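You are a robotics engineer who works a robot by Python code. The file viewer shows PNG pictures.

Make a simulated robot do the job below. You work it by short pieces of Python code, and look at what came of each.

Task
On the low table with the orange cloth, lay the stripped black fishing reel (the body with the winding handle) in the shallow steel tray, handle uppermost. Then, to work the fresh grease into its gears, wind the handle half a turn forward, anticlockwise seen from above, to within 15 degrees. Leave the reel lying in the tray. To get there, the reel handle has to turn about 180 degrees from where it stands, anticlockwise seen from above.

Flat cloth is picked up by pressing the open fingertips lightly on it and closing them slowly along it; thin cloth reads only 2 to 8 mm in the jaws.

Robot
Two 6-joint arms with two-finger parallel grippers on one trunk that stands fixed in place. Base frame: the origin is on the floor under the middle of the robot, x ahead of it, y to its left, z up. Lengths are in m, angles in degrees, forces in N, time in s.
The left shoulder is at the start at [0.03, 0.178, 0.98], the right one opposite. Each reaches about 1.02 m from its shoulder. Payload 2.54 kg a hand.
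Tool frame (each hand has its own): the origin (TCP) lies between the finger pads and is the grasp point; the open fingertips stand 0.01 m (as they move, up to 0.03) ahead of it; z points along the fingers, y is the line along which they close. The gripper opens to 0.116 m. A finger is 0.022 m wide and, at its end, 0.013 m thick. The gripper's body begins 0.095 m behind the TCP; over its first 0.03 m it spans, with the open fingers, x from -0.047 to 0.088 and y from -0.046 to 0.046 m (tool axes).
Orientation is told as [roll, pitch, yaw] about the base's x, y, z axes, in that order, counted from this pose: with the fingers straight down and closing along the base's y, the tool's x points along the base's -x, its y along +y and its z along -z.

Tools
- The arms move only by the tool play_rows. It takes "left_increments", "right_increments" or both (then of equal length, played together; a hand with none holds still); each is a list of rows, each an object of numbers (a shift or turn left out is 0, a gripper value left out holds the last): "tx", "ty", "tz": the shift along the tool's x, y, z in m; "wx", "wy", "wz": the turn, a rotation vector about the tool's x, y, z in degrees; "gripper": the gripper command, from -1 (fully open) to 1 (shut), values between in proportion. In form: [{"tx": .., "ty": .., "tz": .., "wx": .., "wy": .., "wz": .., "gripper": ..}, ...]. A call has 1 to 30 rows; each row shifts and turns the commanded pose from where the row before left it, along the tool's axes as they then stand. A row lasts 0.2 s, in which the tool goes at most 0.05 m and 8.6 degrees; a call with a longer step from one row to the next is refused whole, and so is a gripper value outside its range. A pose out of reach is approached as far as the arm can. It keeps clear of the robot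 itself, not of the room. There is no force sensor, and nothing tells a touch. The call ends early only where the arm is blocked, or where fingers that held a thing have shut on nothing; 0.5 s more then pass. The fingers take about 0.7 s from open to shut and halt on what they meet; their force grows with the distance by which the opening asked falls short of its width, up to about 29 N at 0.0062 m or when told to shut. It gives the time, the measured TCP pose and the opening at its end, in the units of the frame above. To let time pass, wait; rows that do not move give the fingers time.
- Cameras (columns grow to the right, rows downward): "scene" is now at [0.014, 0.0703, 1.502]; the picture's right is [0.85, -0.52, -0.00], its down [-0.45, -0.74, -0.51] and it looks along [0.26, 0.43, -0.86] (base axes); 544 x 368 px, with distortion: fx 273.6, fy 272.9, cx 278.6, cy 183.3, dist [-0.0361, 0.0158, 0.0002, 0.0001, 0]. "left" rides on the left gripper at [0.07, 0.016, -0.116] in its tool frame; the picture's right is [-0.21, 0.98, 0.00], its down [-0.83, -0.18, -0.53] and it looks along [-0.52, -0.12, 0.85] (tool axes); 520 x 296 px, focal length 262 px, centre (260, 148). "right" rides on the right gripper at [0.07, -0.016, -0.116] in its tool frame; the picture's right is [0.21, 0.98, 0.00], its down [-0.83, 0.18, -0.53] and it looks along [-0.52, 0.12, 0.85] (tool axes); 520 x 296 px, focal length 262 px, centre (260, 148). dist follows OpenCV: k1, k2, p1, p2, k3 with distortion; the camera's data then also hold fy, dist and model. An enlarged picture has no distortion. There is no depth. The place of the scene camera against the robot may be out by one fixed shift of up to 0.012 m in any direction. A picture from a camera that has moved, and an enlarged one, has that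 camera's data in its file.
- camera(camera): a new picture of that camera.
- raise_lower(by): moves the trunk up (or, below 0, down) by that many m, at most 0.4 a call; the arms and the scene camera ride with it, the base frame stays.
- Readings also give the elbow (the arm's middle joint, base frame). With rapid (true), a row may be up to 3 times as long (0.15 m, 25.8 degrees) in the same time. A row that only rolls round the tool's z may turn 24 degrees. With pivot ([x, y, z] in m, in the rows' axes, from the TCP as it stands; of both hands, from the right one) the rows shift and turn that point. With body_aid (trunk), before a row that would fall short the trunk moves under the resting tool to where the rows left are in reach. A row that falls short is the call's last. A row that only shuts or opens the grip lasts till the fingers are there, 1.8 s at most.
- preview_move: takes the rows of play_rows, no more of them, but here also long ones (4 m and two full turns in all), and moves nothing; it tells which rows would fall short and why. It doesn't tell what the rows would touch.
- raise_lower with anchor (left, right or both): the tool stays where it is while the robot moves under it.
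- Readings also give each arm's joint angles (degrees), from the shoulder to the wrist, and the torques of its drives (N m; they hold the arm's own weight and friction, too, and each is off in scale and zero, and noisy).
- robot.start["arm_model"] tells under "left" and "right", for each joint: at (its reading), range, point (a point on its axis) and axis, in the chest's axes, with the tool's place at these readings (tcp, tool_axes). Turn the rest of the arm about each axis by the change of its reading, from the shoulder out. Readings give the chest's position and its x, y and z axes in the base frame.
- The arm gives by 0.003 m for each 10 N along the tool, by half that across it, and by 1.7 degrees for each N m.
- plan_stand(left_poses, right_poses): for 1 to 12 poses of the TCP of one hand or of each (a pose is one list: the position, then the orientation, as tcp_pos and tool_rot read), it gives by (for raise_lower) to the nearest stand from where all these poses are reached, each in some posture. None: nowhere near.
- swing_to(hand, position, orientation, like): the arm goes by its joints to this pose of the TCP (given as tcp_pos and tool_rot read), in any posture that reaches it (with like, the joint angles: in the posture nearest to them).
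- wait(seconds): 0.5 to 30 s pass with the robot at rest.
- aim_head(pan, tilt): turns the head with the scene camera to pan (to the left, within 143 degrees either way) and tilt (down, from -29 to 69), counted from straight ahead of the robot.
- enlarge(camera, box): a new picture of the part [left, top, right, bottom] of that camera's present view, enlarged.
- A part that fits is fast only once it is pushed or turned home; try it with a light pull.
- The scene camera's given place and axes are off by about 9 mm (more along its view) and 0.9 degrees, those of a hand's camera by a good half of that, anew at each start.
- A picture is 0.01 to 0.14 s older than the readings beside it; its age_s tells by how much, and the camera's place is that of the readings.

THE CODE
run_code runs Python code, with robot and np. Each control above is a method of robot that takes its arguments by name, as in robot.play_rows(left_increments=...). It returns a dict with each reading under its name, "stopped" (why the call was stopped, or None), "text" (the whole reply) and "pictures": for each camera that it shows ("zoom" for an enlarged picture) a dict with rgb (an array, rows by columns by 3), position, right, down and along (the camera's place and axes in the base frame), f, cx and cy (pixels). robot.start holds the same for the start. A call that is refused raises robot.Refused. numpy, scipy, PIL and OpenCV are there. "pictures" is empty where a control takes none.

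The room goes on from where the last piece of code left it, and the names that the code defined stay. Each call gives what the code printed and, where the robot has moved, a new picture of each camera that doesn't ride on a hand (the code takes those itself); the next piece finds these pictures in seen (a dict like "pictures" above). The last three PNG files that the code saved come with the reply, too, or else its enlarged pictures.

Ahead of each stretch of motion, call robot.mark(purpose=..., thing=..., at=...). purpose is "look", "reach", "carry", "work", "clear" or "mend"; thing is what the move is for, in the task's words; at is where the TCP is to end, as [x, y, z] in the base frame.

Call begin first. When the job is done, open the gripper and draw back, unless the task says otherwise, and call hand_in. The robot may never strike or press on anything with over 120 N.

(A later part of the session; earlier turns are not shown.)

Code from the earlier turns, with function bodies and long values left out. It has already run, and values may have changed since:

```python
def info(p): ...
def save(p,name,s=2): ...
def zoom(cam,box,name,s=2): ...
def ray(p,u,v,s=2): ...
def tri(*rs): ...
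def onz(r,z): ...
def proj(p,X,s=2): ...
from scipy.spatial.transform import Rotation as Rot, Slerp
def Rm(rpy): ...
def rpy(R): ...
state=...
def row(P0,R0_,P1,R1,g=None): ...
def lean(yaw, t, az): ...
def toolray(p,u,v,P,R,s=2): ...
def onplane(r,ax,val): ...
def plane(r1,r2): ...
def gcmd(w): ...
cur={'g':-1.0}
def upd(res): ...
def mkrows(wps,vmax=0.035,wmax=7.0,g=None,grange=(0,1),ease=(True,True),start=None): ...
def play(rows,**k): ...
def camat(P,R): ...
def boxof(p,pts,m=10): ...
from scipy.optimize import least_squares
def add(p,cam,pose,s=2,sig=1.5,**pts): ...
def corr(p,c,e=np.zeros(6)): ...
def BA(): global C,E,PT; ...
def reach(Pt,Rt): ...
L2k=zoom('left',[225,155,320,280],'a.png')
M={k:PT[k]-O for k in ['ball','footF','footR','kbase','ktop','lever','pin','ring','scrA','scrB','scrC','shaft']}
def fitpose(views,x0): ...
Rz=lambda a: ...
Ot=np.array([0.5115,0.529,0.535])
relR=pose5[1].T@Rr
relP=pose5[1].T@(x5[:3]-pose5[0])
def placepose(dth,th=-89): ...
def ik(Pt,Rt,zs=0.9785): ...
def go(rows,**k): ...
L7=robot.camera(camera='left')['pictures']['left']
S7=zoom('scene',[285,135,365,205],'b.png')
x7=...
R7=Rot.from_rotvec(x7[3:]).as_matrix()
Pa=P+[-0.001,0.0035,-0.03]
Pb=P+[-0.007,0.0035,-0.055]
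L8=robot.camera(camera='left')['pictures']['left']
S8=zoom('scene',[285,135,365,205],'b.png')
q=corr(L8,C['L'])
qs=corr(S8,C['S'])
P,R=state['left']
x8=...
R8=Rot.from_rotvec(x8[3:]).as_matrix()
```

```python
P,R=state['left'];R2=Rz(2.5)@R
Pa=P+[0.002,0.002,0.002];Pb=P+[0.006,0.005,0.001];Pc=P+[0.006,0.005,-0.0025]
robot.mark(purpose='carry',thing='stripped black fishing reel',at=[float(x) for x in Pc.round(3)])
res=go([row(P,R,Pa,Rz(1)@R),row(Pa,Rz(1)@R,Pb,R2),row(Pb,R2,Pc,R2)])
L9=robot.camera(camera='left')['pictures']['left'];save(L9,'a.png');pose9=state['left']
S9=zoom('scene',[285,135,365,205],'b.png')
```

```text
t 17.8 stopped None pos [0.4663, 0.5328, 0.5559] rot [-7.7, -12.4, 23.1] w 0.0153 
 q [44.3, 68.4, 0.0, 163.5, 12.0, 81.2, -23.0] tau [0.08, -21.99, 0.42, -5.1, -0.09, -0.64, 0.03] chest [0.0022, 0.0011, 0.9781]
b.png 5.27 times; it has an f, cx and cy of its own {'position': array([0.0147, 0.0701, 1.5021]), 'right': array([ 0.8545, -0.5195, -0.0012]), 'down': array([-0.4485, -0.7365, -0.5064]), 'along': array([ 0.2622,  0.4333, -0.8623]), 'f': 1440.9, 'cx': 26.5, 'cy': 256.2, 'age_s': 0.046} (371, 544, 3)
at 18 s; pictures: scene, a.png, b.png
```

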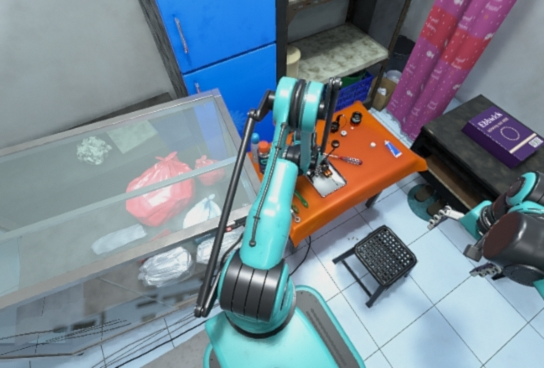

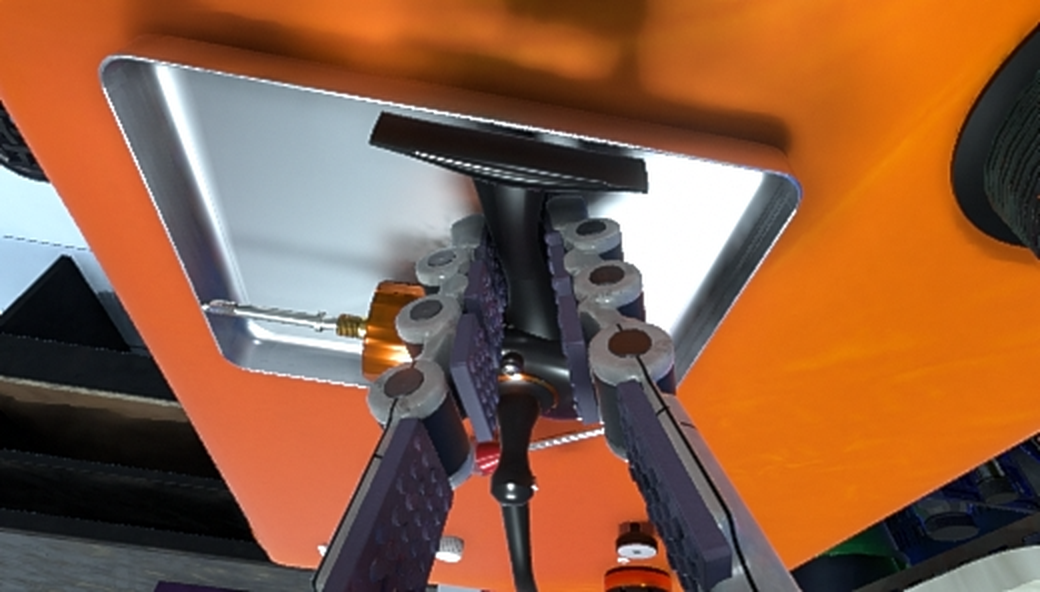

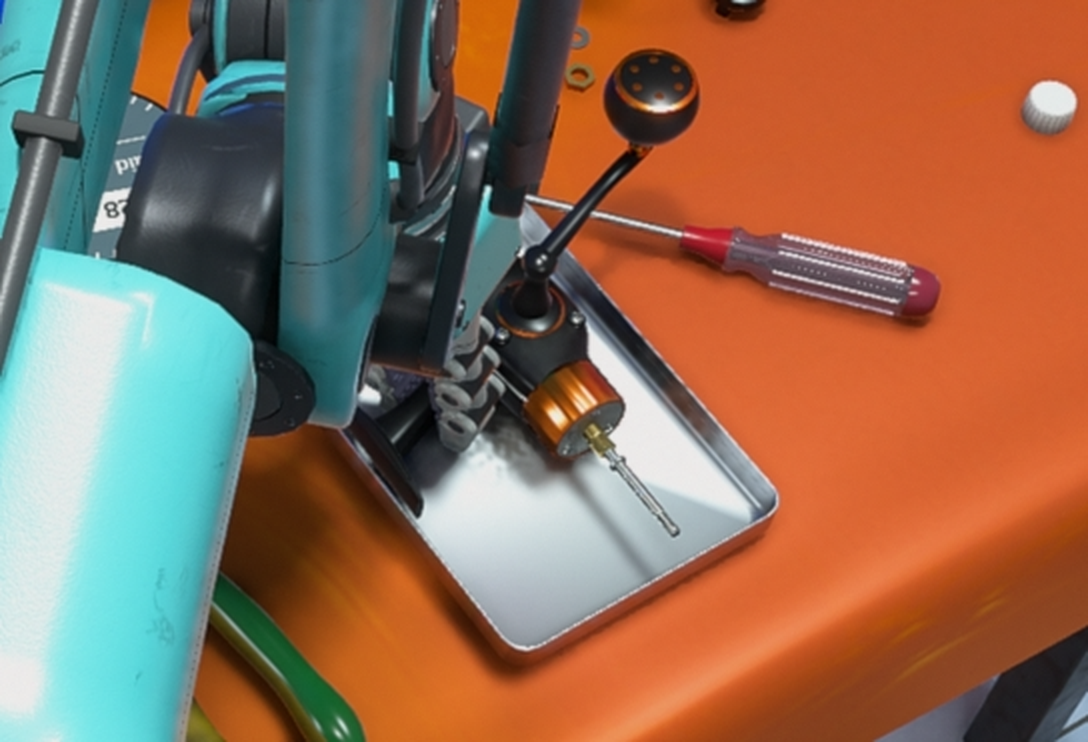

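```python
q=corr(L9,C['L'])
for uv in [(117,112),(212,336),(170,63),(740,165),(785,224),(700,357),(270,375),(350,385)]: print(onz(ray(q,*uv),0.533))
qs=corr(S9,C['S'])
print('c1',tri(ray(q,230,365),ray(qs,778,501)),'c2',tri(ray(q,107,61),ray(qs,524,649)))
P,R=state['left']
x9=fitpose([(q,dict(footF=(369,144),footR=(648,192),shaft=(203,306),pin=(534,487),ball=(513,487),scrB=(512,365))),(qs,dict(shaft=(675,533),ball=(540,261),scrC=(578,320),scrB=(502,335),ktop=(653,78),kbase=(638,151),ring=(531,309)))],x8)
R9=Rot.from_rotvec(x9[3:]).as_matrix()
for n in M: print(n,(x9[:3]+R9@M[n]).round(4))
print(Rot.from_matrix(R9).as_euler('xyz',degrees=True),R9[:,2])
print('foot bottoms',onz(ray(q,382,112),(x9[:3]+R9@M['footF'])[2]-0.0115),onz(ray(q,646,158),(x9[:3]+R9@M['footR'])[2]-0.0115))
L9z=zoom('left',[170,35,340,130],'a.png')
S9z=zoom('scene',[300,160,345,200],'b.png')
```

```text
[0.4493 0.4204 0.533 ]
[0.5443 0.4194 0.533 ]
[0.4329 0.4391 0.533 ]
[0.4317 0.5809 0.533 ]
[0.4466 0.601  0.533 ]
[0.5091 0.6029 0.533 ]
[0.5665 0.4376 0.533 ]
[0.5647 0.4716 0.533 ]
c1 (array([0.5598, 0.4237, 0.5354]), array([0.0002, 0.0002])) c2 (array([0.4369, 0.4224, 0.532 ]), array([0.0008, 0.0008]))
pos [0.5193 0.5379 0.5381] rotvec [ -3.3  -0.9 -90.6] res [-0.3 -1.1 -0.3  1.   0.2 -0.3  2.6 -3.  -0.9  1.  -1.4  2.6 -0.1  0.1
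 -0.4 -0.2 -0.3 -0.3 -0.3 -0.1  0.2  0.4 -0.3 -0.4 -0.4 -0.1]
ball [0.5192 0.5399 0.5869]
footF [0.4347 0.4908 0.5485]
footR [0.4365 0.5572 0.5455]
kbase [0.5758 0.5561 0.6015]
ktop [0.5762 0.5571 0.6421]
lever [0.5379 0.5796 0.5371]
pin [0.518  0.547  0.5851]
ring [0.5197 0.5387 0.5549]
scrA [0.5189 0.5611 0.5544]
scrB [0.5023 0.5341 0.5556]
scrC [0.5332 0.5253 0.5546]
shaft [0.5121 0.4299 0.5433]
stemA [0.4638 0.529  0.54  ]
stemB [0.4738 0.5329 0.5396]
stemC [0.4839 0.5372 0.5391]
stem0 [0.4538 0.5256 0.5405]
[ -1.52932571  -2.67747262 -90.63709444] [0.02720618 0.04639743 0.9985525 ]
foot bottoms [0.4331 0.4909 0.537 ] [0.434  0.5569 0.534 ]
a.png 3.06 times; it has an f, cx and cy of its own {'position': array([0.37  , 0.5248, 0.6518]), 'right': array([-0.1593,  0.9839, -0.0815]), 'down': array([0.6733, 0.1687, 0.7199]), 'along': array([ 0.722 ,  0.0598, -0.6893]), 'f': 800.1, 'cx': 275.3, 'cy': 348.4, 'age_s': 0.022} (296, 520, 3)
b.png 9.24 times; it has an f, cx and cy of its own {'position': array([0.0147, 0.0701, 1.5021]), 'right': array([ 0.8545, -0.5195, -0.0012]), 'down': array([-0.4485, -0.7365, -0.5064]), 'along': array([ 0.2622,  0.4333, -0.8623]), 'f': 2528.4, 'cx': -134.3, 'cy': 216.2, 'age_s': 0.046} (371, 544, 3)
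at 18 s; pictures: a.png, b.png
```

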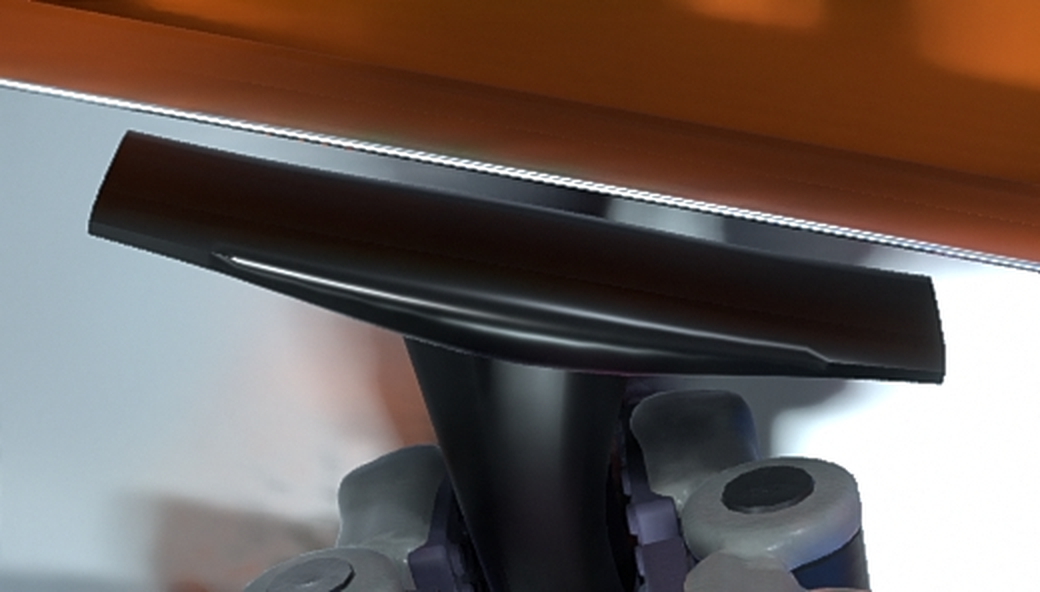

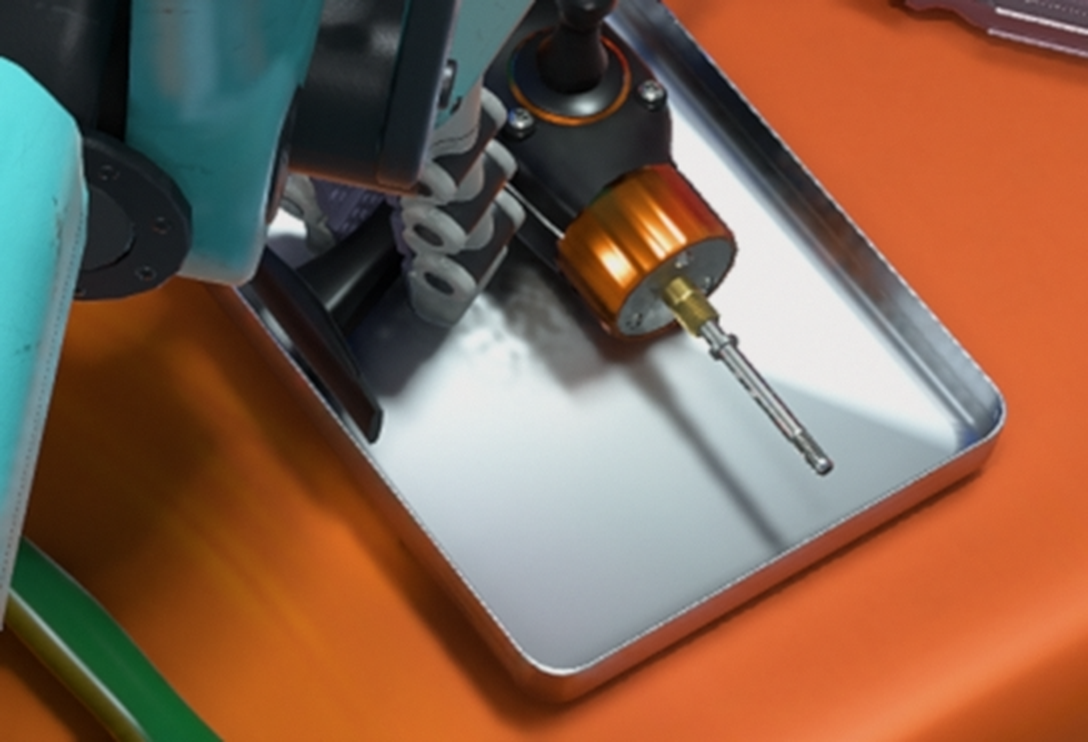

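```python
P,R=state['left']
Pa=P+[0,0,0.012];Pb=P+[0.011,0.003,0.015]
robot.mark(purpose='mend',thing='stripped black fishing reel',at=[float(x) for x in Pb.round(3)])
res=go(mkrows([(Pa,R),(Pb,R)],vmax=0.006))
L10=robot.camera(camera='left')['pictures']['left'];save(L10,'a.png');pose10=state['left']
S10=zoom('scene',[285,135,365,205],'b.png')
```

```text
t 19.0 stopped None pos [0.4763, 0.5354, 0.5693] rot [-7.6, -12.2, 23.1] w 0.0153 
 q [43.5, 66.8, 0.0, 161.1, 11.4, 81.2, -22.1] tau [-0.89, -25.89, 0.33, -5.94, 0.57, -0.42, 0.01] chest [0.0028, 0.0018, 0.978]
b.png 5.27 times; it has an f, cx and cy of its own {'position': array([0.0156, 0.0712, 1.5019]), 'right': array([ 0.8545, -0.5195, -0.0014]), 'down': array([-0.4488, -0.7369, -0.5056]), 'along': array([ 0.2616,  0.4327, -0.8628]), 'f': 1440.9, 'cx': 26.5, 'cy': 256.2, 'age_s': 0.039} (371, 544, 3)
at 19 s; pictures: scene, a.png, b.png
```

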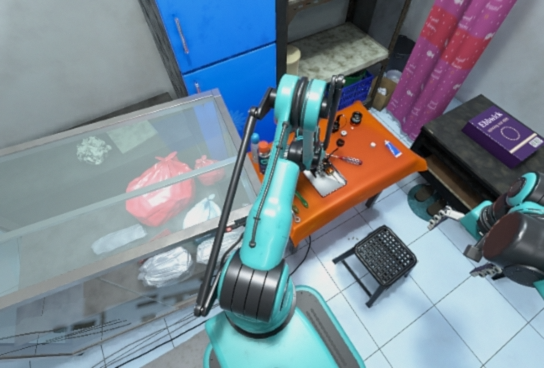

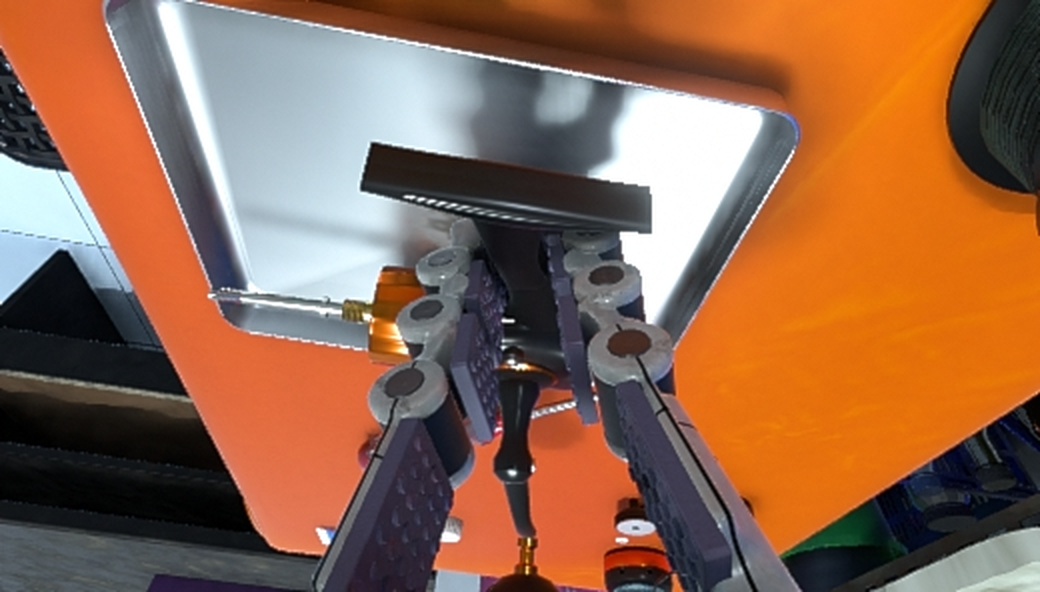

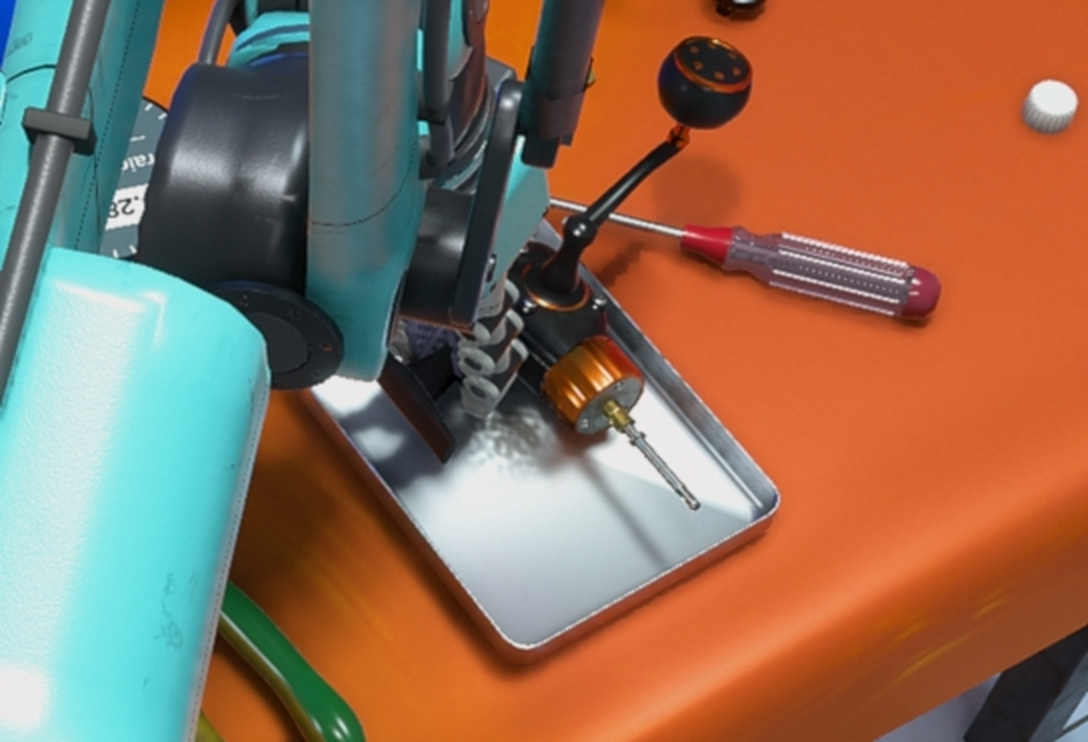

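```python
P,R=state['left']
Pb=P+[-0.005,-0.001,-0.0135]
robot.mark(purpose='mend',thing='stripped black fishing reel',at=[float(x) for x in Pb.round(3)])
res=go(mkrows([(Pb,R)],vmax=0.005))
L11=robot.camera(camera='left')['pictures']['left'];save(L11,'a.png');pose11=state['left']
S11=zoom('scene',[285,135,365,205],'b.png')
```

```text
t 20.1 stopped None pos [0.4725, 0.5347, 0.5574] rot [-7.9, -12.4, 23.0] w 0.0153 
 q [44.0, 68.6, 0.0, 162.6, 11.9, 81.2, -22.6] tau [0.15, -24.0, 0.34, -5.22, 0.27, -0.06, -0.07] chest [0.0026, 0.0017, 0.978]
b.png 5.27 times; it has an f, cx and cy of its own {'position': array([0.0153, 0.071 , 1.502 ]), 'right': array([ 0.8545, -0.5195, -0.0013]), 'down': array([-0.4487, -0.7368, -0.5058]), 'along': array([ 0.2618,  0.4327, -0.8627]), 'f': 1440.9, 'cx': 26.5, 'cy': 256.2, 'age_s': 0.025} (371, 544, 3)
at 20 s; pictures: scene, a.png, b.png
```

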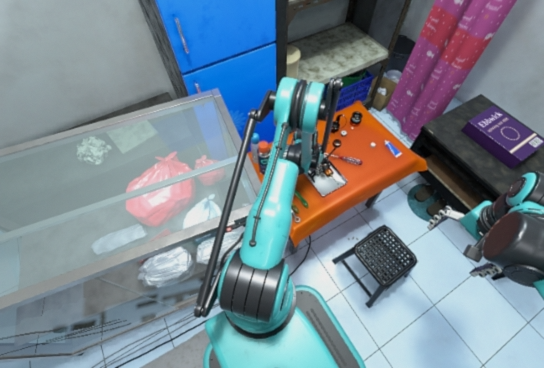

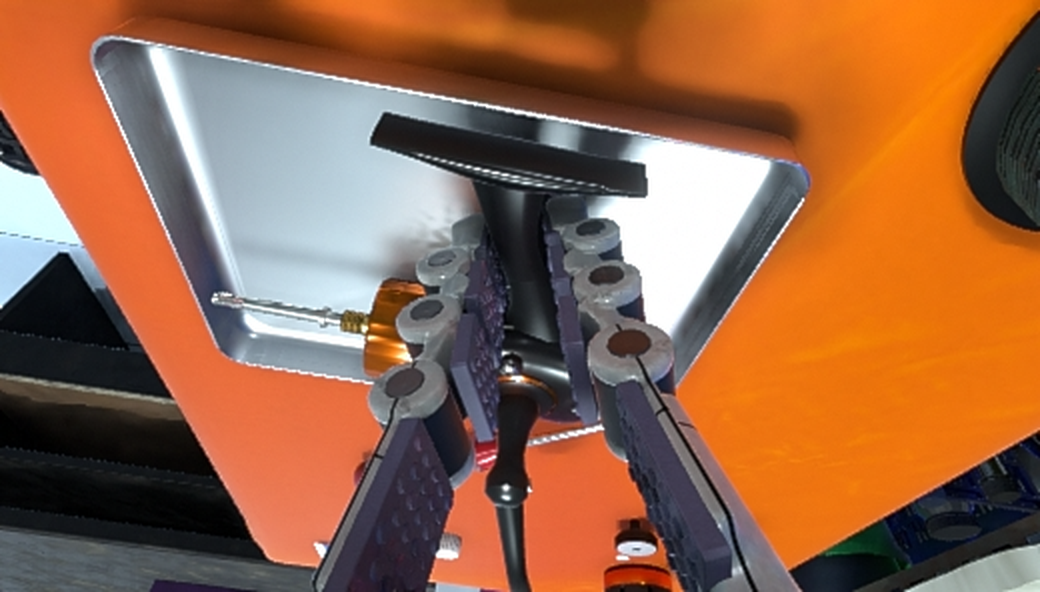

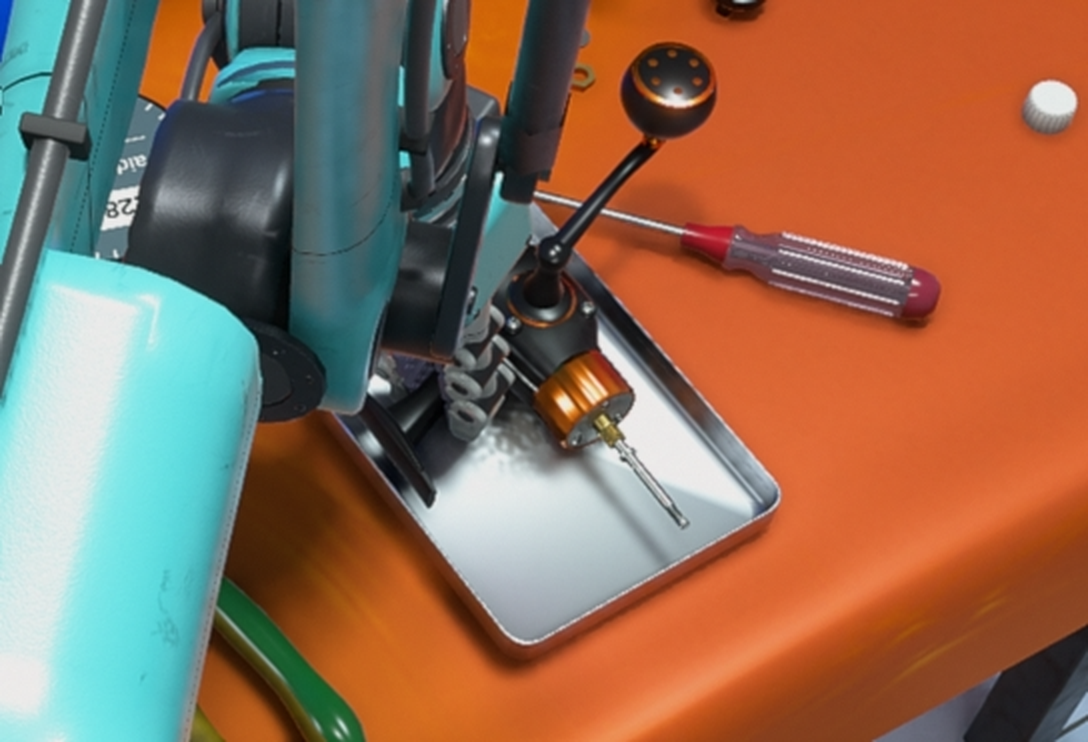

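```python
P,R=state['left']
robot.mark(purpose='clear',thing='stripped black fishing reel',at=[0.468,0.539,0.6])
Pa=P+[-0.004,0.004,0.045];Pb=np.array([0.485,0.537,0.665]);Rb=Rm([0,0,17])
cur['g']=gcmd(0.034)
rows=[dict(gripper=gcmd(0.034))]+mkrows([(Pa,R),(Pb,Rb)],vmax=0.022,wmax=6,g=gcmd(0.062),grange=(0.5,1))
res=go(rows)
L12=robot.camera(camera='left')['pictures']['left'];save(L12,'a.png');pose12=state['left']
S12=zoom('scene',[285,135,365,205],'b.png')
L12z=zoom('left',[120,0,380,150],'c.png')
```

```text
t 22.8 stopped None pos [0.4842, 0.5376, 0.6629] rot [0.5, 0.6, 17.4] w 0.0623 
 q [38.0, 55.8, 0.0, 145.2, -0.7, 90.1, -20.7] tau [-0.61, -25.8, 0.46, -8.31, -0.06, -0.01, 0.0] chest [0.0028, 0.0016, 0.978]
b.png 5.27 times; it has an f, cx and cy of its own {'position': array([0.0156, 0.0709, 1.502 ]), 'right': array([ 0.8545, -0.5195, -0.0015]), 'down': array([-0.4488, -0.7368, -0.5057]), 'along': array([ 0.2616,  0.4328, -0.8627]), 'f': 1440.9, 'cx': 26.5, 'cy': 256.2, 'age_s': 0.047} (371, 544, 3)
c.png 1.97 times; it has an f, cx and cy of its own {'position': array([0.4152, 0.5297, 0.7806]), 'right': array([-0.0875,  0.9961,  0.008 ]), 'down': array([0.8484, 0.0703, 0.5246]), 'along': array([ 0.5221,  0.0528, -0.8513]), 'f': 516.2, 'cx': 279.7, 'cy': 292.1, 'age_s': 0.024} (296, 520, 3)
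at 23 s; pictures: scene, a.png, b.png, c.png
```

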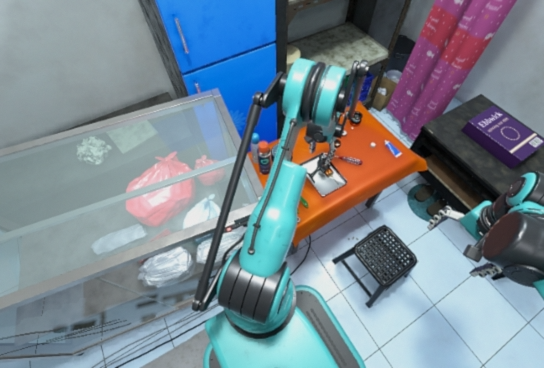

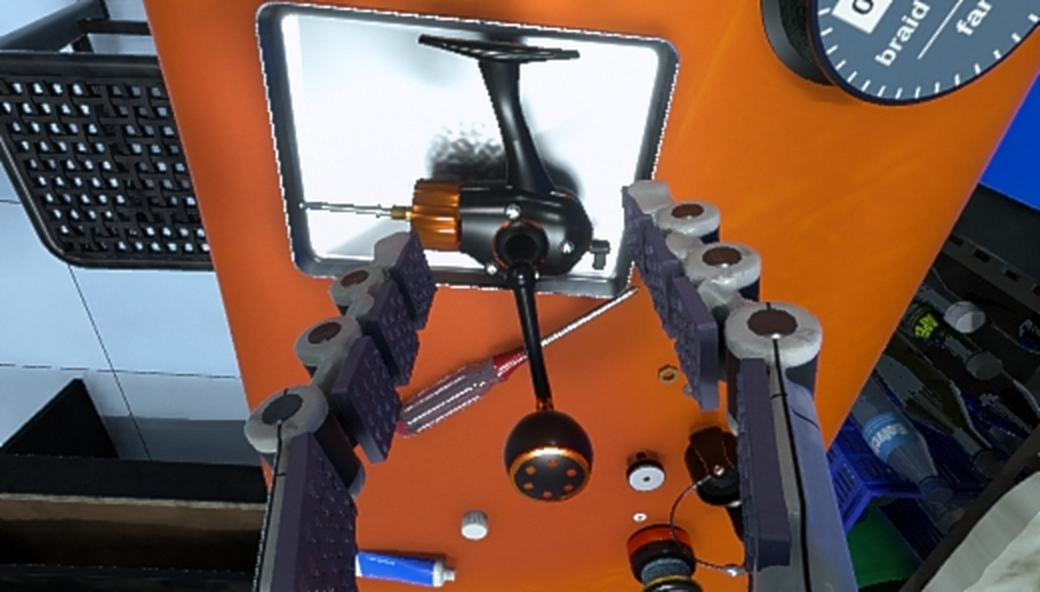

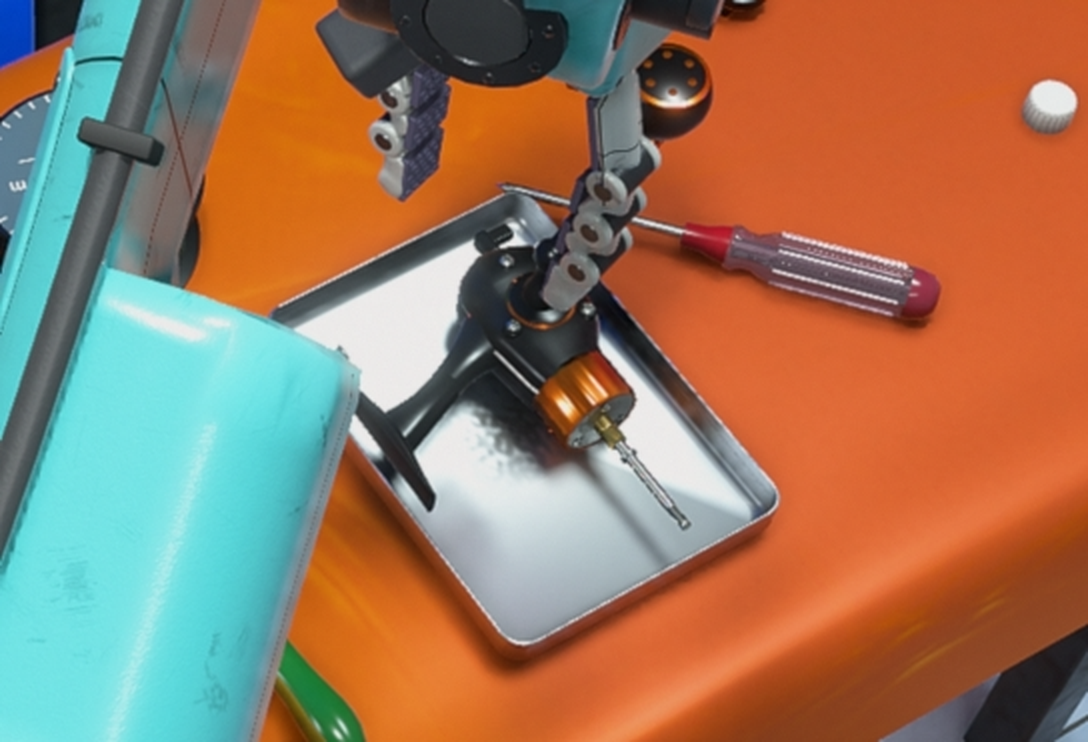

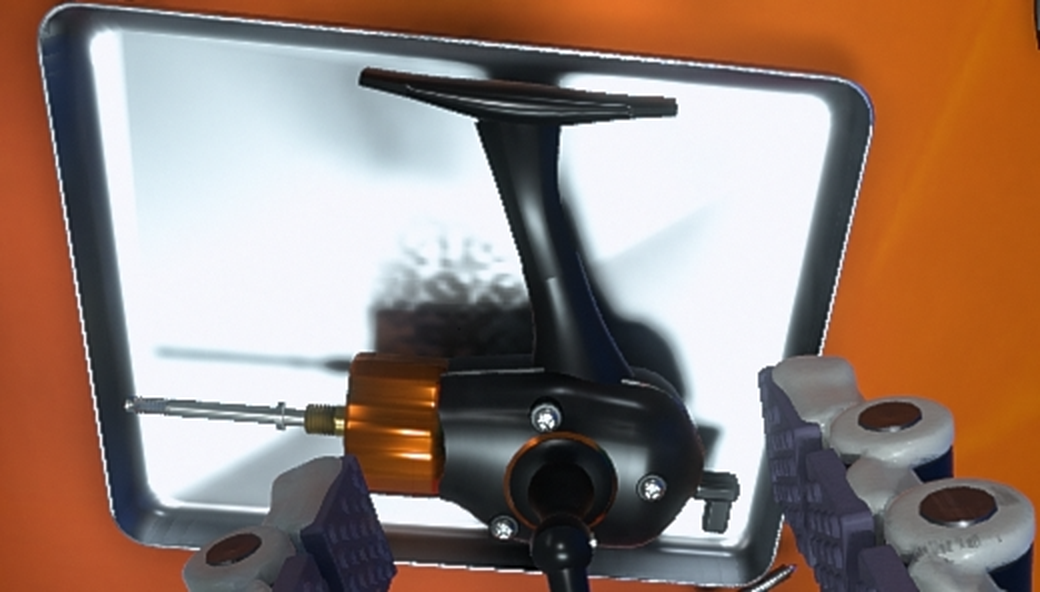

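```python
q=corr(L12,C['L']);qz=corr(L12z,C['L']);qs=corr(S12,C['S'])
HP=['kbase','ktop','pin']
AX=np.array([M['ball'][0]/2,M['ball'][1]/2,0])
def mp(n,h): return AX+Rz(h)@(M[n]-AX) if n in HP else M[n]
def fit2(views,x0):
    def f(x):
        Rr=Rot.from_rotvec(x[3:6]).as_matrix();r=[]
        for p,pts in views:
            for n,uv in pts.items():
                X=x[:3]+Rr@mp(n,x[6]);r+=list((proj(p,X)-uv)/2/p['f']*np.linalg.norm(X-p['position'])*1000)
        return r
    s=least_squares(f,x0,x_scale=[.01]*3+[.1]*3+[5]);x=s.x
    print('pos',x[:3].round(4),'euler',Rot.from_rotvec(x[3:6]).as_euler('xyz',degrees=True).round(1),'handle',x[6].round(1),'res mm',np.round(s.fun,1));return x
x12=fit2([(qz,dict(footF=(359,83),footR=(677,114),shaft=(126,404),scrA=(653,488),scrB=(545,418),scrC=(503,528),ring=(561,488),ball=(561,549),pin=(593,543))),(q,dict(ktop=(549,476),kbase=(545,405))),(qs,dict(shaft=(685,525),scrA=(506,260),scrB=(514,326),scrC=(588,310),ktop=(667,73)))],np.r_[x9,0])
R12=Rot.from_rotvec(x12[3:6]).as_matrix()
for n in ['ring','ball','kbase','ktop']: print(n,(x12[:3]+R12@mp(n,x12[6])).round(4))
print('ktop',tri(ray(q,549,476),ray(qs,667,73)),'scrB',tri(ray(qz,545,418),ray(qs,514,326)))
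print('nut',onz(ray(q,668,374),PT['nut'][2]),PT['nut'])
print(M['ball'],M['kbase'],M['ktop'])
print('knob dia',np.linalg.norm(onz(ray(q,503,455),0.628)-onz(ray(q,592,455),0.628)),onz(ray(q,547.5,455),0.628))
q2=corr(L2k,C['L'],E['l2']);print(onplane(ray(q2,428,452),1,0.7997),onplane(ray(q2,620,455),1,0.7997),onplane(ray(q2,527,354),1,0.7997))
```

```text
pos [0.5242 0.5397 0.5393] euler [ -0.9  -0.7 -90.1] handle -0.4 res mm [-0.3  0.5 -0.2  1.2 -0.3  0.6 -0.7  0.8 -0.2  0.7 -0.4  1.  -0.6  0.
 -0.1  0.4  0.2  0.4  0.   0.1  0.  -0.5 -0.7  0.7 -1.4  0.4 -2.  -0.
 -1.4 -0.3 -0.4  0.7]
ring [0.5245 0.5399 0.5561]
ball [0.5236 0.5399 0.5881]
kbase [0.58   0.5559 0.6039]
ktop [0.5799 0.5554 0.6446]
ktop (array([0.5806, 0.5558, 0.6443]), array([0.0004, 0.0004])) scrB (array([0.5084, 0.535 , 0.5546]), array([0.0012, 0.0012]))
nut [0.6264 0.6459 0.5203] [0.62968591 0.64552424 0.52029797]
[ 0.00033189 -0.00140199  0.04881605] [-0.0158794   0.05460432  0.06564776] [-0.014957    0.0539105   0.10629219]
knob dia 0.03820274859221521 [0.5866 0.5564 0.628 ]
[0.5431 0.7997 0.632 ] [0.5066 0.7997 0.6292] [0.525  0.7997 0.6113]
at 23 s; pictures: none, as the robot has not moved
```

```python
K0=np.array([0.5812,0.556,0.648]);Rk=Rm([0,0,16])
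robot.mark(purpose='reach',thing='reel handle',at=[float(x) for x in K0])
res=go(mkrows([(K0,Rk)],vmax=0.022,g=gcmd(0.056),grange=(0.5,1)))
L13=robot.camera(camera='left')['pictures']['left'];save(L13,'a.png');pose13=state['left']
S13=zoom('scene',[285,135,365,205],'b.png')
```

```text
t 24.6 stopped None pos [0.582, 0.5555, 0.6465] rot [-0.2, -0.2, 15.8] w 0.0551 
 q [34.4, 67.1, 0.0, 132.7, 0.2, 89.6, -18.6] tau [-0.78, -29.66, 0.44, -10.26, 0.03, -0.03, 0.0] chest [0.0034, 0.0015, 0.9781]
b.png 5.27 times; it has an f, cx and cy of its own {'position': array([0.0161, 0.0711, 1.502 ]), 'right': array([ 0.8545, -0.5195, -0.0016]), 'down': array([-0.449 , -0.7368, -0.5055]), 'along': array([ 0.2614,  0.4327, -0.8628]), 'f': 1440.9, 'cx': 26.5, 'cy': 256.2, 'age_s': 0.018} (371, 544, 3)
at 25 s; pictures: scene, a.png, b.png
```

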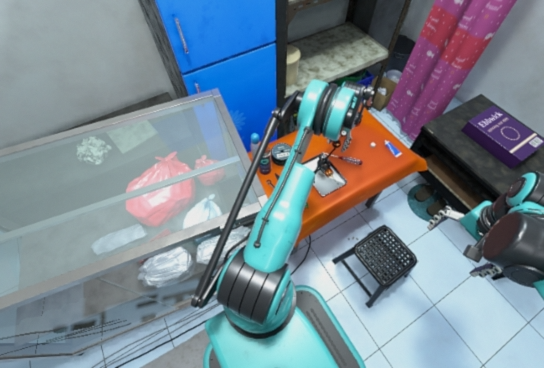

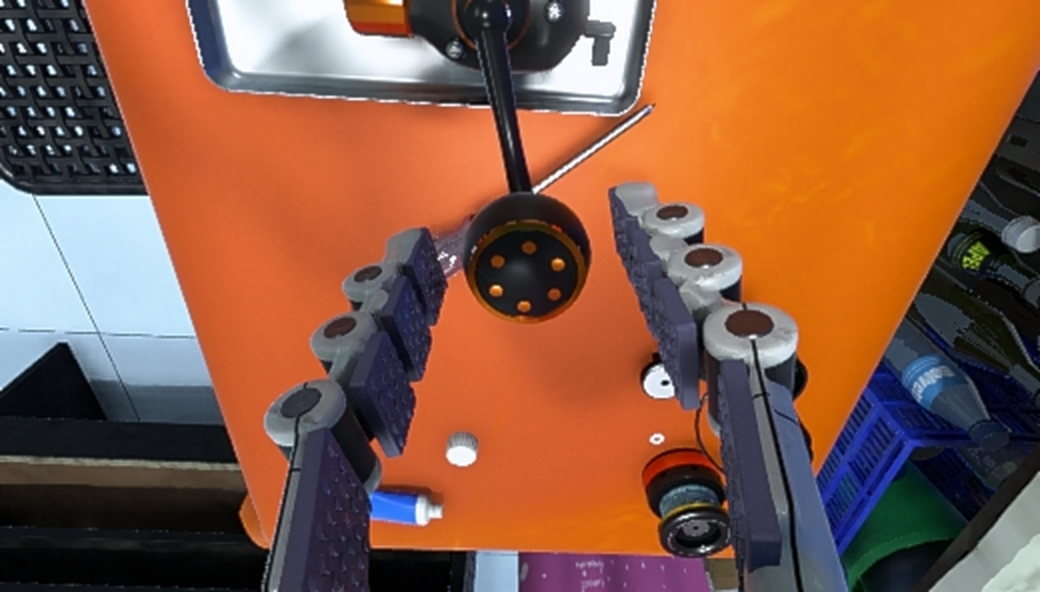

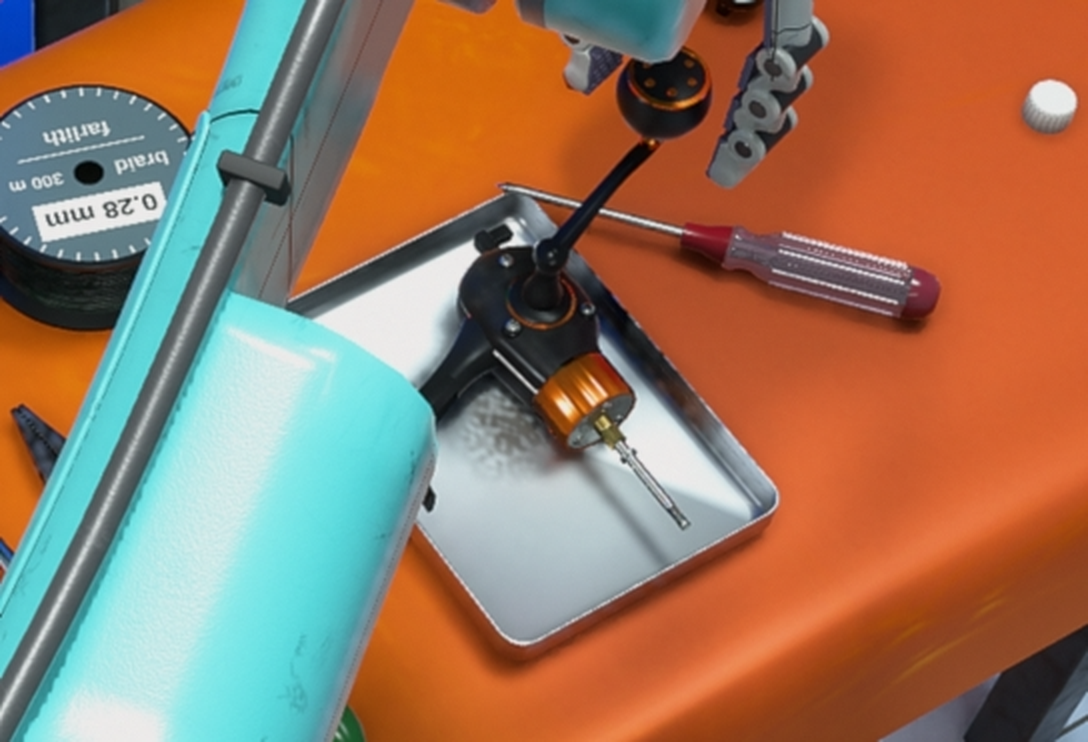

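```python
P,R=state['left'];q=corr(L13,C['L'])
kt=tri(ray(q,527,277),ray(corr(L12,C['L']),549,476),ray(corr(S12,C['S']),667,73));print(kt,R.T@(kt[0]-P))
bl=tri(ray(q,487,13),ray(corr(L12z,C['L']),561,549),ray(corr(S13,C['S']),550,255));print(bl,R.T@(bl[0]-P))
A=np.array([bl[0][0],bl[0][1],0]);Pw,Rw=P.copy(),R.copy()
def wpose(a): return A+Rz(a)@(Pw-A),Rz(a)@Rw
def wrows(angs):
    P,R=state['left'];rows=[]
    for a in angs:
        P1,R1=wpose(a);rows.append(row(P,R,P1,R1));P,R=P1,R1
    return rows
t=robot.preview_move(left_increments=wrows(np.arange(10,211,10)))['text'];print(t)
assert t.startswith('every') and abs((R.T@(kt[0]-P))[1])<0.003 and 0.054<np.linalg.norm((Pw-A)[:2])<0.062
robot.mark(purpose='work',thing='reel handle',at=[float(x) for x in wpose(180)[0].round(3)])
res=go([dict(gripper=gcmd(0.041)),dict(gripper=gcmd(0.030))]+wrows([2,7,14,21,28,35,40]))
L14=robot.camera(camera='left')['pictures']['left'];save(L14,'a.png');pose14=state['left']
S14=zoom('scene',[285,135,365,205],'b.png')
```

```text
(array([0.5796, 0.5556, 0.6448]), array([0.0008, 0.0002, 0.0008])) [0.00228802 0.0007556  0.0016894 ]
(array([0.5233, 0.5399, 0.5874]), array([0.0015, 0.0002, 0.0014])) [0.0609357 0.0011778 0.0588839]
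left hand would fall short: row 20, 21 (row 20: joint 6 at its end (1 is at the shoulder); short by 0.008 m and 6.0 degrees; another posture of the arm reaches the last pose; with body_aid the robot looks for a place from which the rows are in reach)
Traceback (most recent call last):
  File "code36", line 12, in <module>
    assert t.startswith('every') and abs((R.T@(kt[0]-P))[1])<0.003 and 0.054<np.linalg.norm((Pw-A)[:2])<0.062
           ^^^^^^^^^^^^^^^^^^^^^^^^^^^^^^^^^^^^^^^^^^^^^^^^^^^^^^^^^^^^^^^^^^^^^^^^^^^^^^^^^^^^^^^^^^^^^^^^^^
AssertionError
at 25 s; pictures: scene
```

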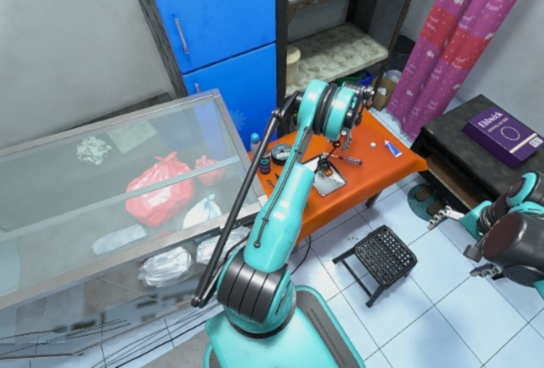

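```python
A=np.array([0.524,0.540,0])
robot.mark(purpose='work',thing='reel handle',at=[float(x) for x in wpose(180)[0].round(3)])
res=go([dict(gripper=gcmd(0.041)),dict(gripper=gcmd(0.030))]+wrows([2,7,14,21,28,35,40]))
L14=robot.camera(camera='left')['pictures']['left'];save(L14,'a.png');pose14=state['left']
S14=zoom('scene',[285,135,365,205],'b.png')
```

```text
t 27.4 stopped None pos [0.5609, 0.5886, 0.6476] rot [-0.2, 0.0, 56.0] w 0.0342 
 q [37.8, 67.2, 0.0, 132.4, 0.1, 89.6, 18.1] tau [0.14, -29.12, 0.46, -10.37, -0.22, 0.12, 0.0] chest [0.0034, 0.0016, 0.9781]
b.png 5.27 times; it has an f, cx and cy of its own {'position': array([0.0161, 0.0712, 1.502 ]), 'right': array([ 0.8545, -0.5195, -0.0016]), 'down': array([-0.4489, -0.7368, -0.5055]), 'along': array([ 0.2614,  0.4326, -0.8628]), 'f': 1440.9, 'cx': 26.5, 'cy': 256.2, 'age_s': 0.025} (371, 544, 3)
at 27 s; pictures: scene, a.png, b.png
```

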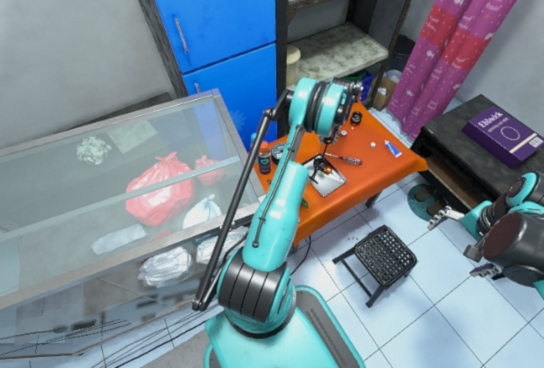

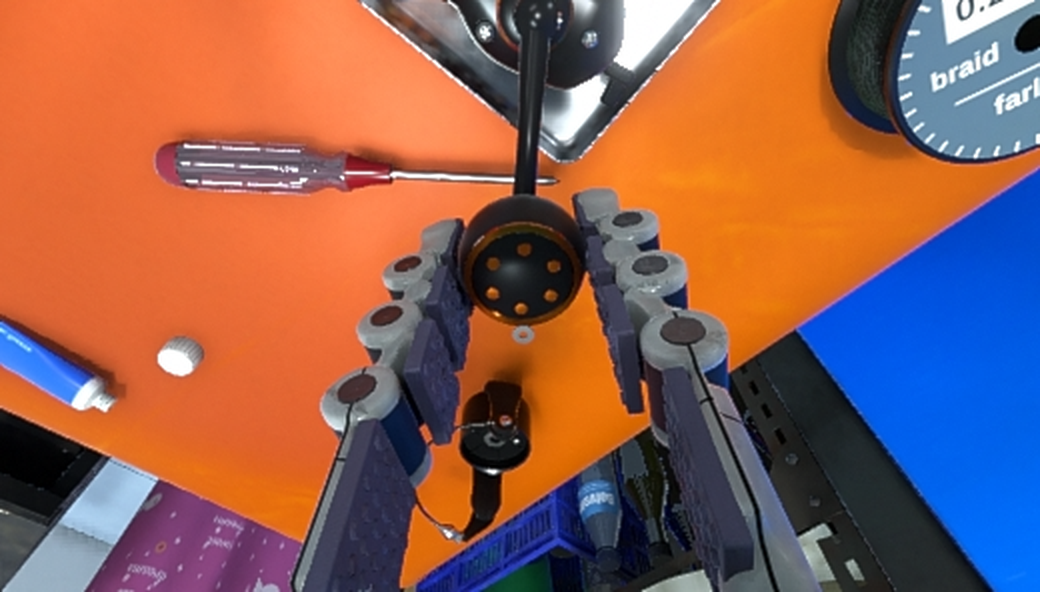

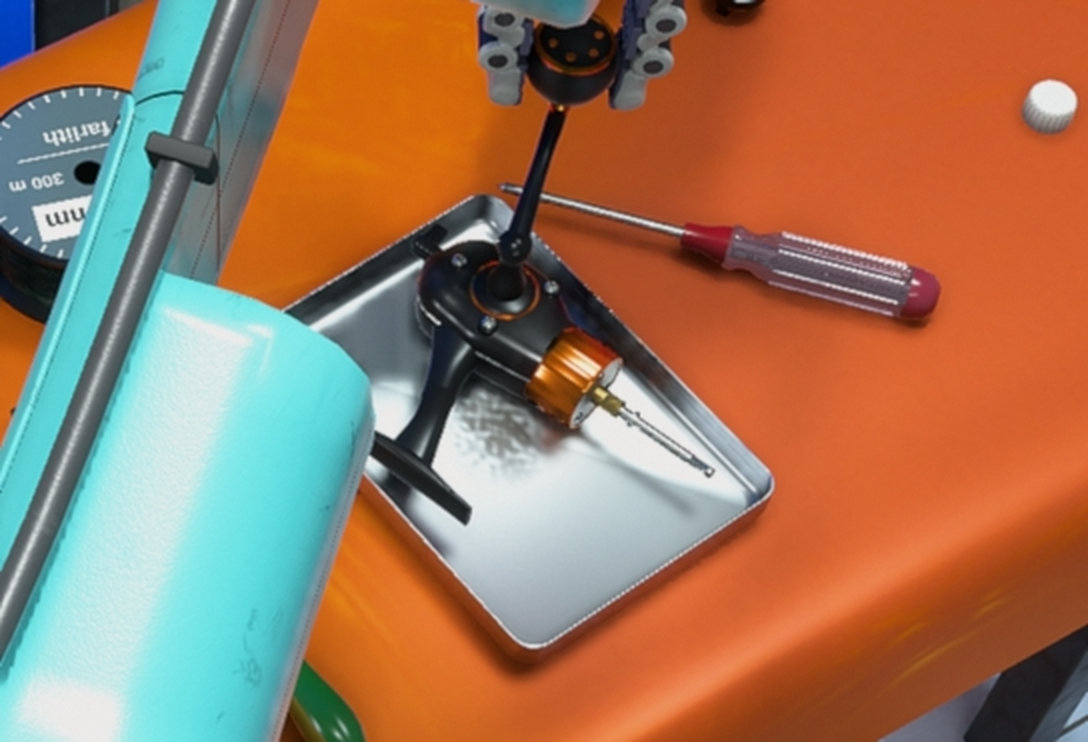

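```python
q=corr(L14,C['L']);qs=corr(S14,C['S'])
x14=fit2([(q,dict(scrA=(590,39),scrC=(485,32),ball=(538,18),ktop=(523,279))),(qs,dict(shaft=(713,472),scrA=(459,261),scrB=(488,324),scrC=(551,288),ktop=(575,41),ball=(515,246),ring=(505,289),kbase=(558,109),footF=(471,510)))],x12)
R14=Rot.from_rotvec(x14[3:6]).as_matrix()
for n in M: print(n,(x14[:3]+R14@mp(n,x14[6])).round(4))
for uv in [(772,488),(533,649),(484,195)]: print(onz(ray(qs,*uv),0.5335))
qs13=corr(S13,C['S'])
for uv in [(778,498),(523,645),(515,193)]: print(onz(ray(qs13,*uv),0.5335))
qs7=corr(S7,C['S'])
for uv in [(759,541),(497,690)]: print(onz(ray(qs7,*uv),0.5335))
print(onz(ray(q,566,162),0.5335))
S14z=zoom('scene',[300,150,350,195],'a.png')
L14z=zoom('left',[170,0,370,100],'b.png')
```

```text
pos [0.5157 0.5495 0.5401] euler [  0.   -0.4 -72.3] handle 5.5 res mm [ 0.9  0.4  0.   0.5  0.4 -0.5  0.4  0.4  0.2  0.8 -0.1  0.3  0.3  0.1
  0.5  0.1  0.2  0.3 -0.2 -0.2  0.1  0.7  0.3 -0.6  0.3 -0.4]
ball [0.5144 0.549  0.589 ]
footF [0.4503 0.4777 0.5463]
footR [0.431  0.5413 0.546 ]
kbase [0.5595 0.5861 0.6057]
ktop [0.5591 0.5852 0.6463]
lever [0.5203 0.5949 0.5413]
pin [0.5105 0.5551 0.5874]
ring [0.5157 0.5496 0.5569]
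scrA [0.5078 0.5706 0.5573]
scrB [0.5006 0.5397 0.557 ]
scrC [0.5327 0.5411 0.5566]
shaft [0.5429 0.4446 0.5409]
stemA [0.4659 0.5234 0.5402]
stemB [0.4742 0.5303 0.5402]
stemC [0.4824 0.5376 0.5401]
stem0 [0.4574 0.5171 0.5402]
[0.5628 0.4306 0.5335]
[0.4402 0.4205 0.5335]
[0.5491 0.6059 0.5335]
[0.5619 0.4257 0.5335]
[0.4379 0.4238 0.5335]
[0.5608 0.6001 0.5335]
[0.5432 0.4141 0.5335]
[0.4181 0.4132 0.5335]
[0.5497 0.6028 0.5335]
a.png 8.19 times; it has an f, cx and cy of its own {'position': array([0.0161, 0.0712, 1.502 ]), 'right': array([ 0.8545, -0.5195, -0.0016]), 'down': array([-0.4489, -0.7368, -0.5055]), 'along': array([ 0.2614,  0.4326, -0.8628]), 'f': 2241.7, 'cx': -109.0, 'cy': 274.5, 'age_s': 0.025} (371, 544, 3)
b.png 2.60 times; it has an f, cx and cy of its own {'position': array([0.51  , 0.5388, 0.7635]), 'right': array([-0.6894,  0.7243, -0.0038]), 'down': array([0.6106, 0.584 , 0.535 ]), 'along': array([ 0.3896,  0.3666, -0.8449]), 'f': 680.1, 'cx': 234.0, 'cy': 384.8, 'age_s': 0.034} (296, 520, 3)
at 27 s; pictures: a.png, b.png
```

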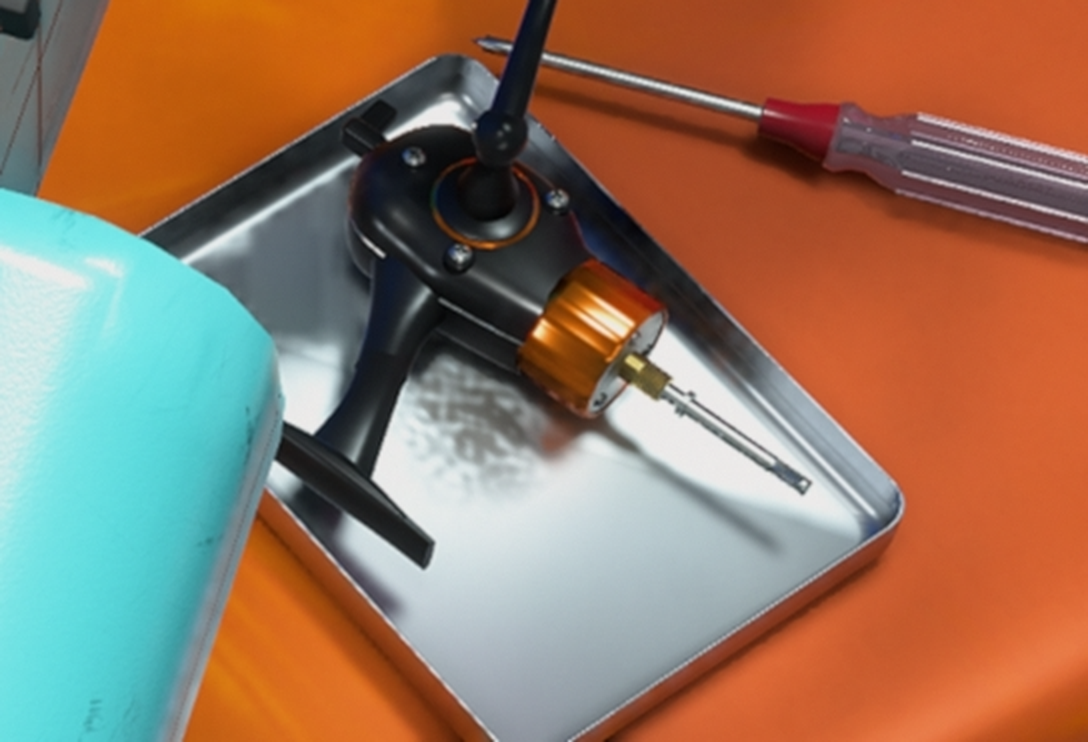

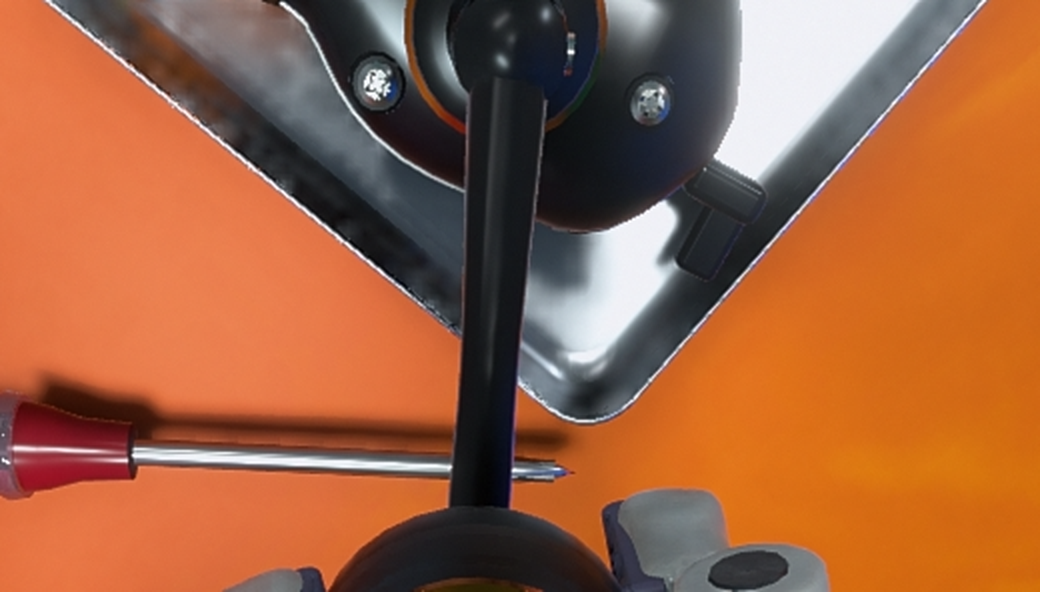

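```python
P,R=state['left']
def arc(A,K,angs,dz=0,yawf=0):
    P0,R0_=state['left'];P,R=P0,R0_;rows=[]
    A=np.array([A[0],A[1],0]);K=np.array([K[0],K[1],0]);off=P0-K
    for a in angs:
        R1=Rz(a*yawf)@R0_;P1=A+Rz(a)@(K-A)+Rz(a*yawf)@off+[0,0,dz]
        rows.append(row(P,R,P1,R1));P,R=P1,R1
    return rows,P
rows,Pe=arc([0.5148,0.5492],[0.5593,0.5857],np.arange(0,16,1.0),dz=-0.0025)
robot.mark(purpose='work',thing='reel handle',at=[float(x) for x in Pe.round(3)])
res=go(rows)
L15=robot.camera(camera='left')['pictures']['left'];save(L15,'a.png');pose15=state['left']
S15=zoom('scene',[285,135,365,205],'b.png')
```

```text
t 30.9 stopped None pos [0.549, 0.598, 0.6463] rot [0.0, -0.1, 55.8] w 0.0342 
 q [39.0, 67.0, 0.0, 133.0, 0.0, 89.6, 16.9] tau [0.17, -28.59, 0.38, -9.19, 0.02, 0.36, -0.07] chest [0.0031, 0.0014, 0.9781]
b.png 5.27 times; it has an f, cx and cy of its own {'position': array([0.0157, 0.0709, 1.502 ]), 'right': array([ 0.8545, -0.5195, -0.0015]), 'down': array([-0.4488, -0.7367, -0.5057]), 'along': array([ 0.2616,  0.4328, -0.8627]), 'f': 1440.9, 'cx': 26.5, 'cy': 256.2, 'age_s': 0.05} (371, 544, 3)
at 31 s; pictures: scene, a.png, b.png
```

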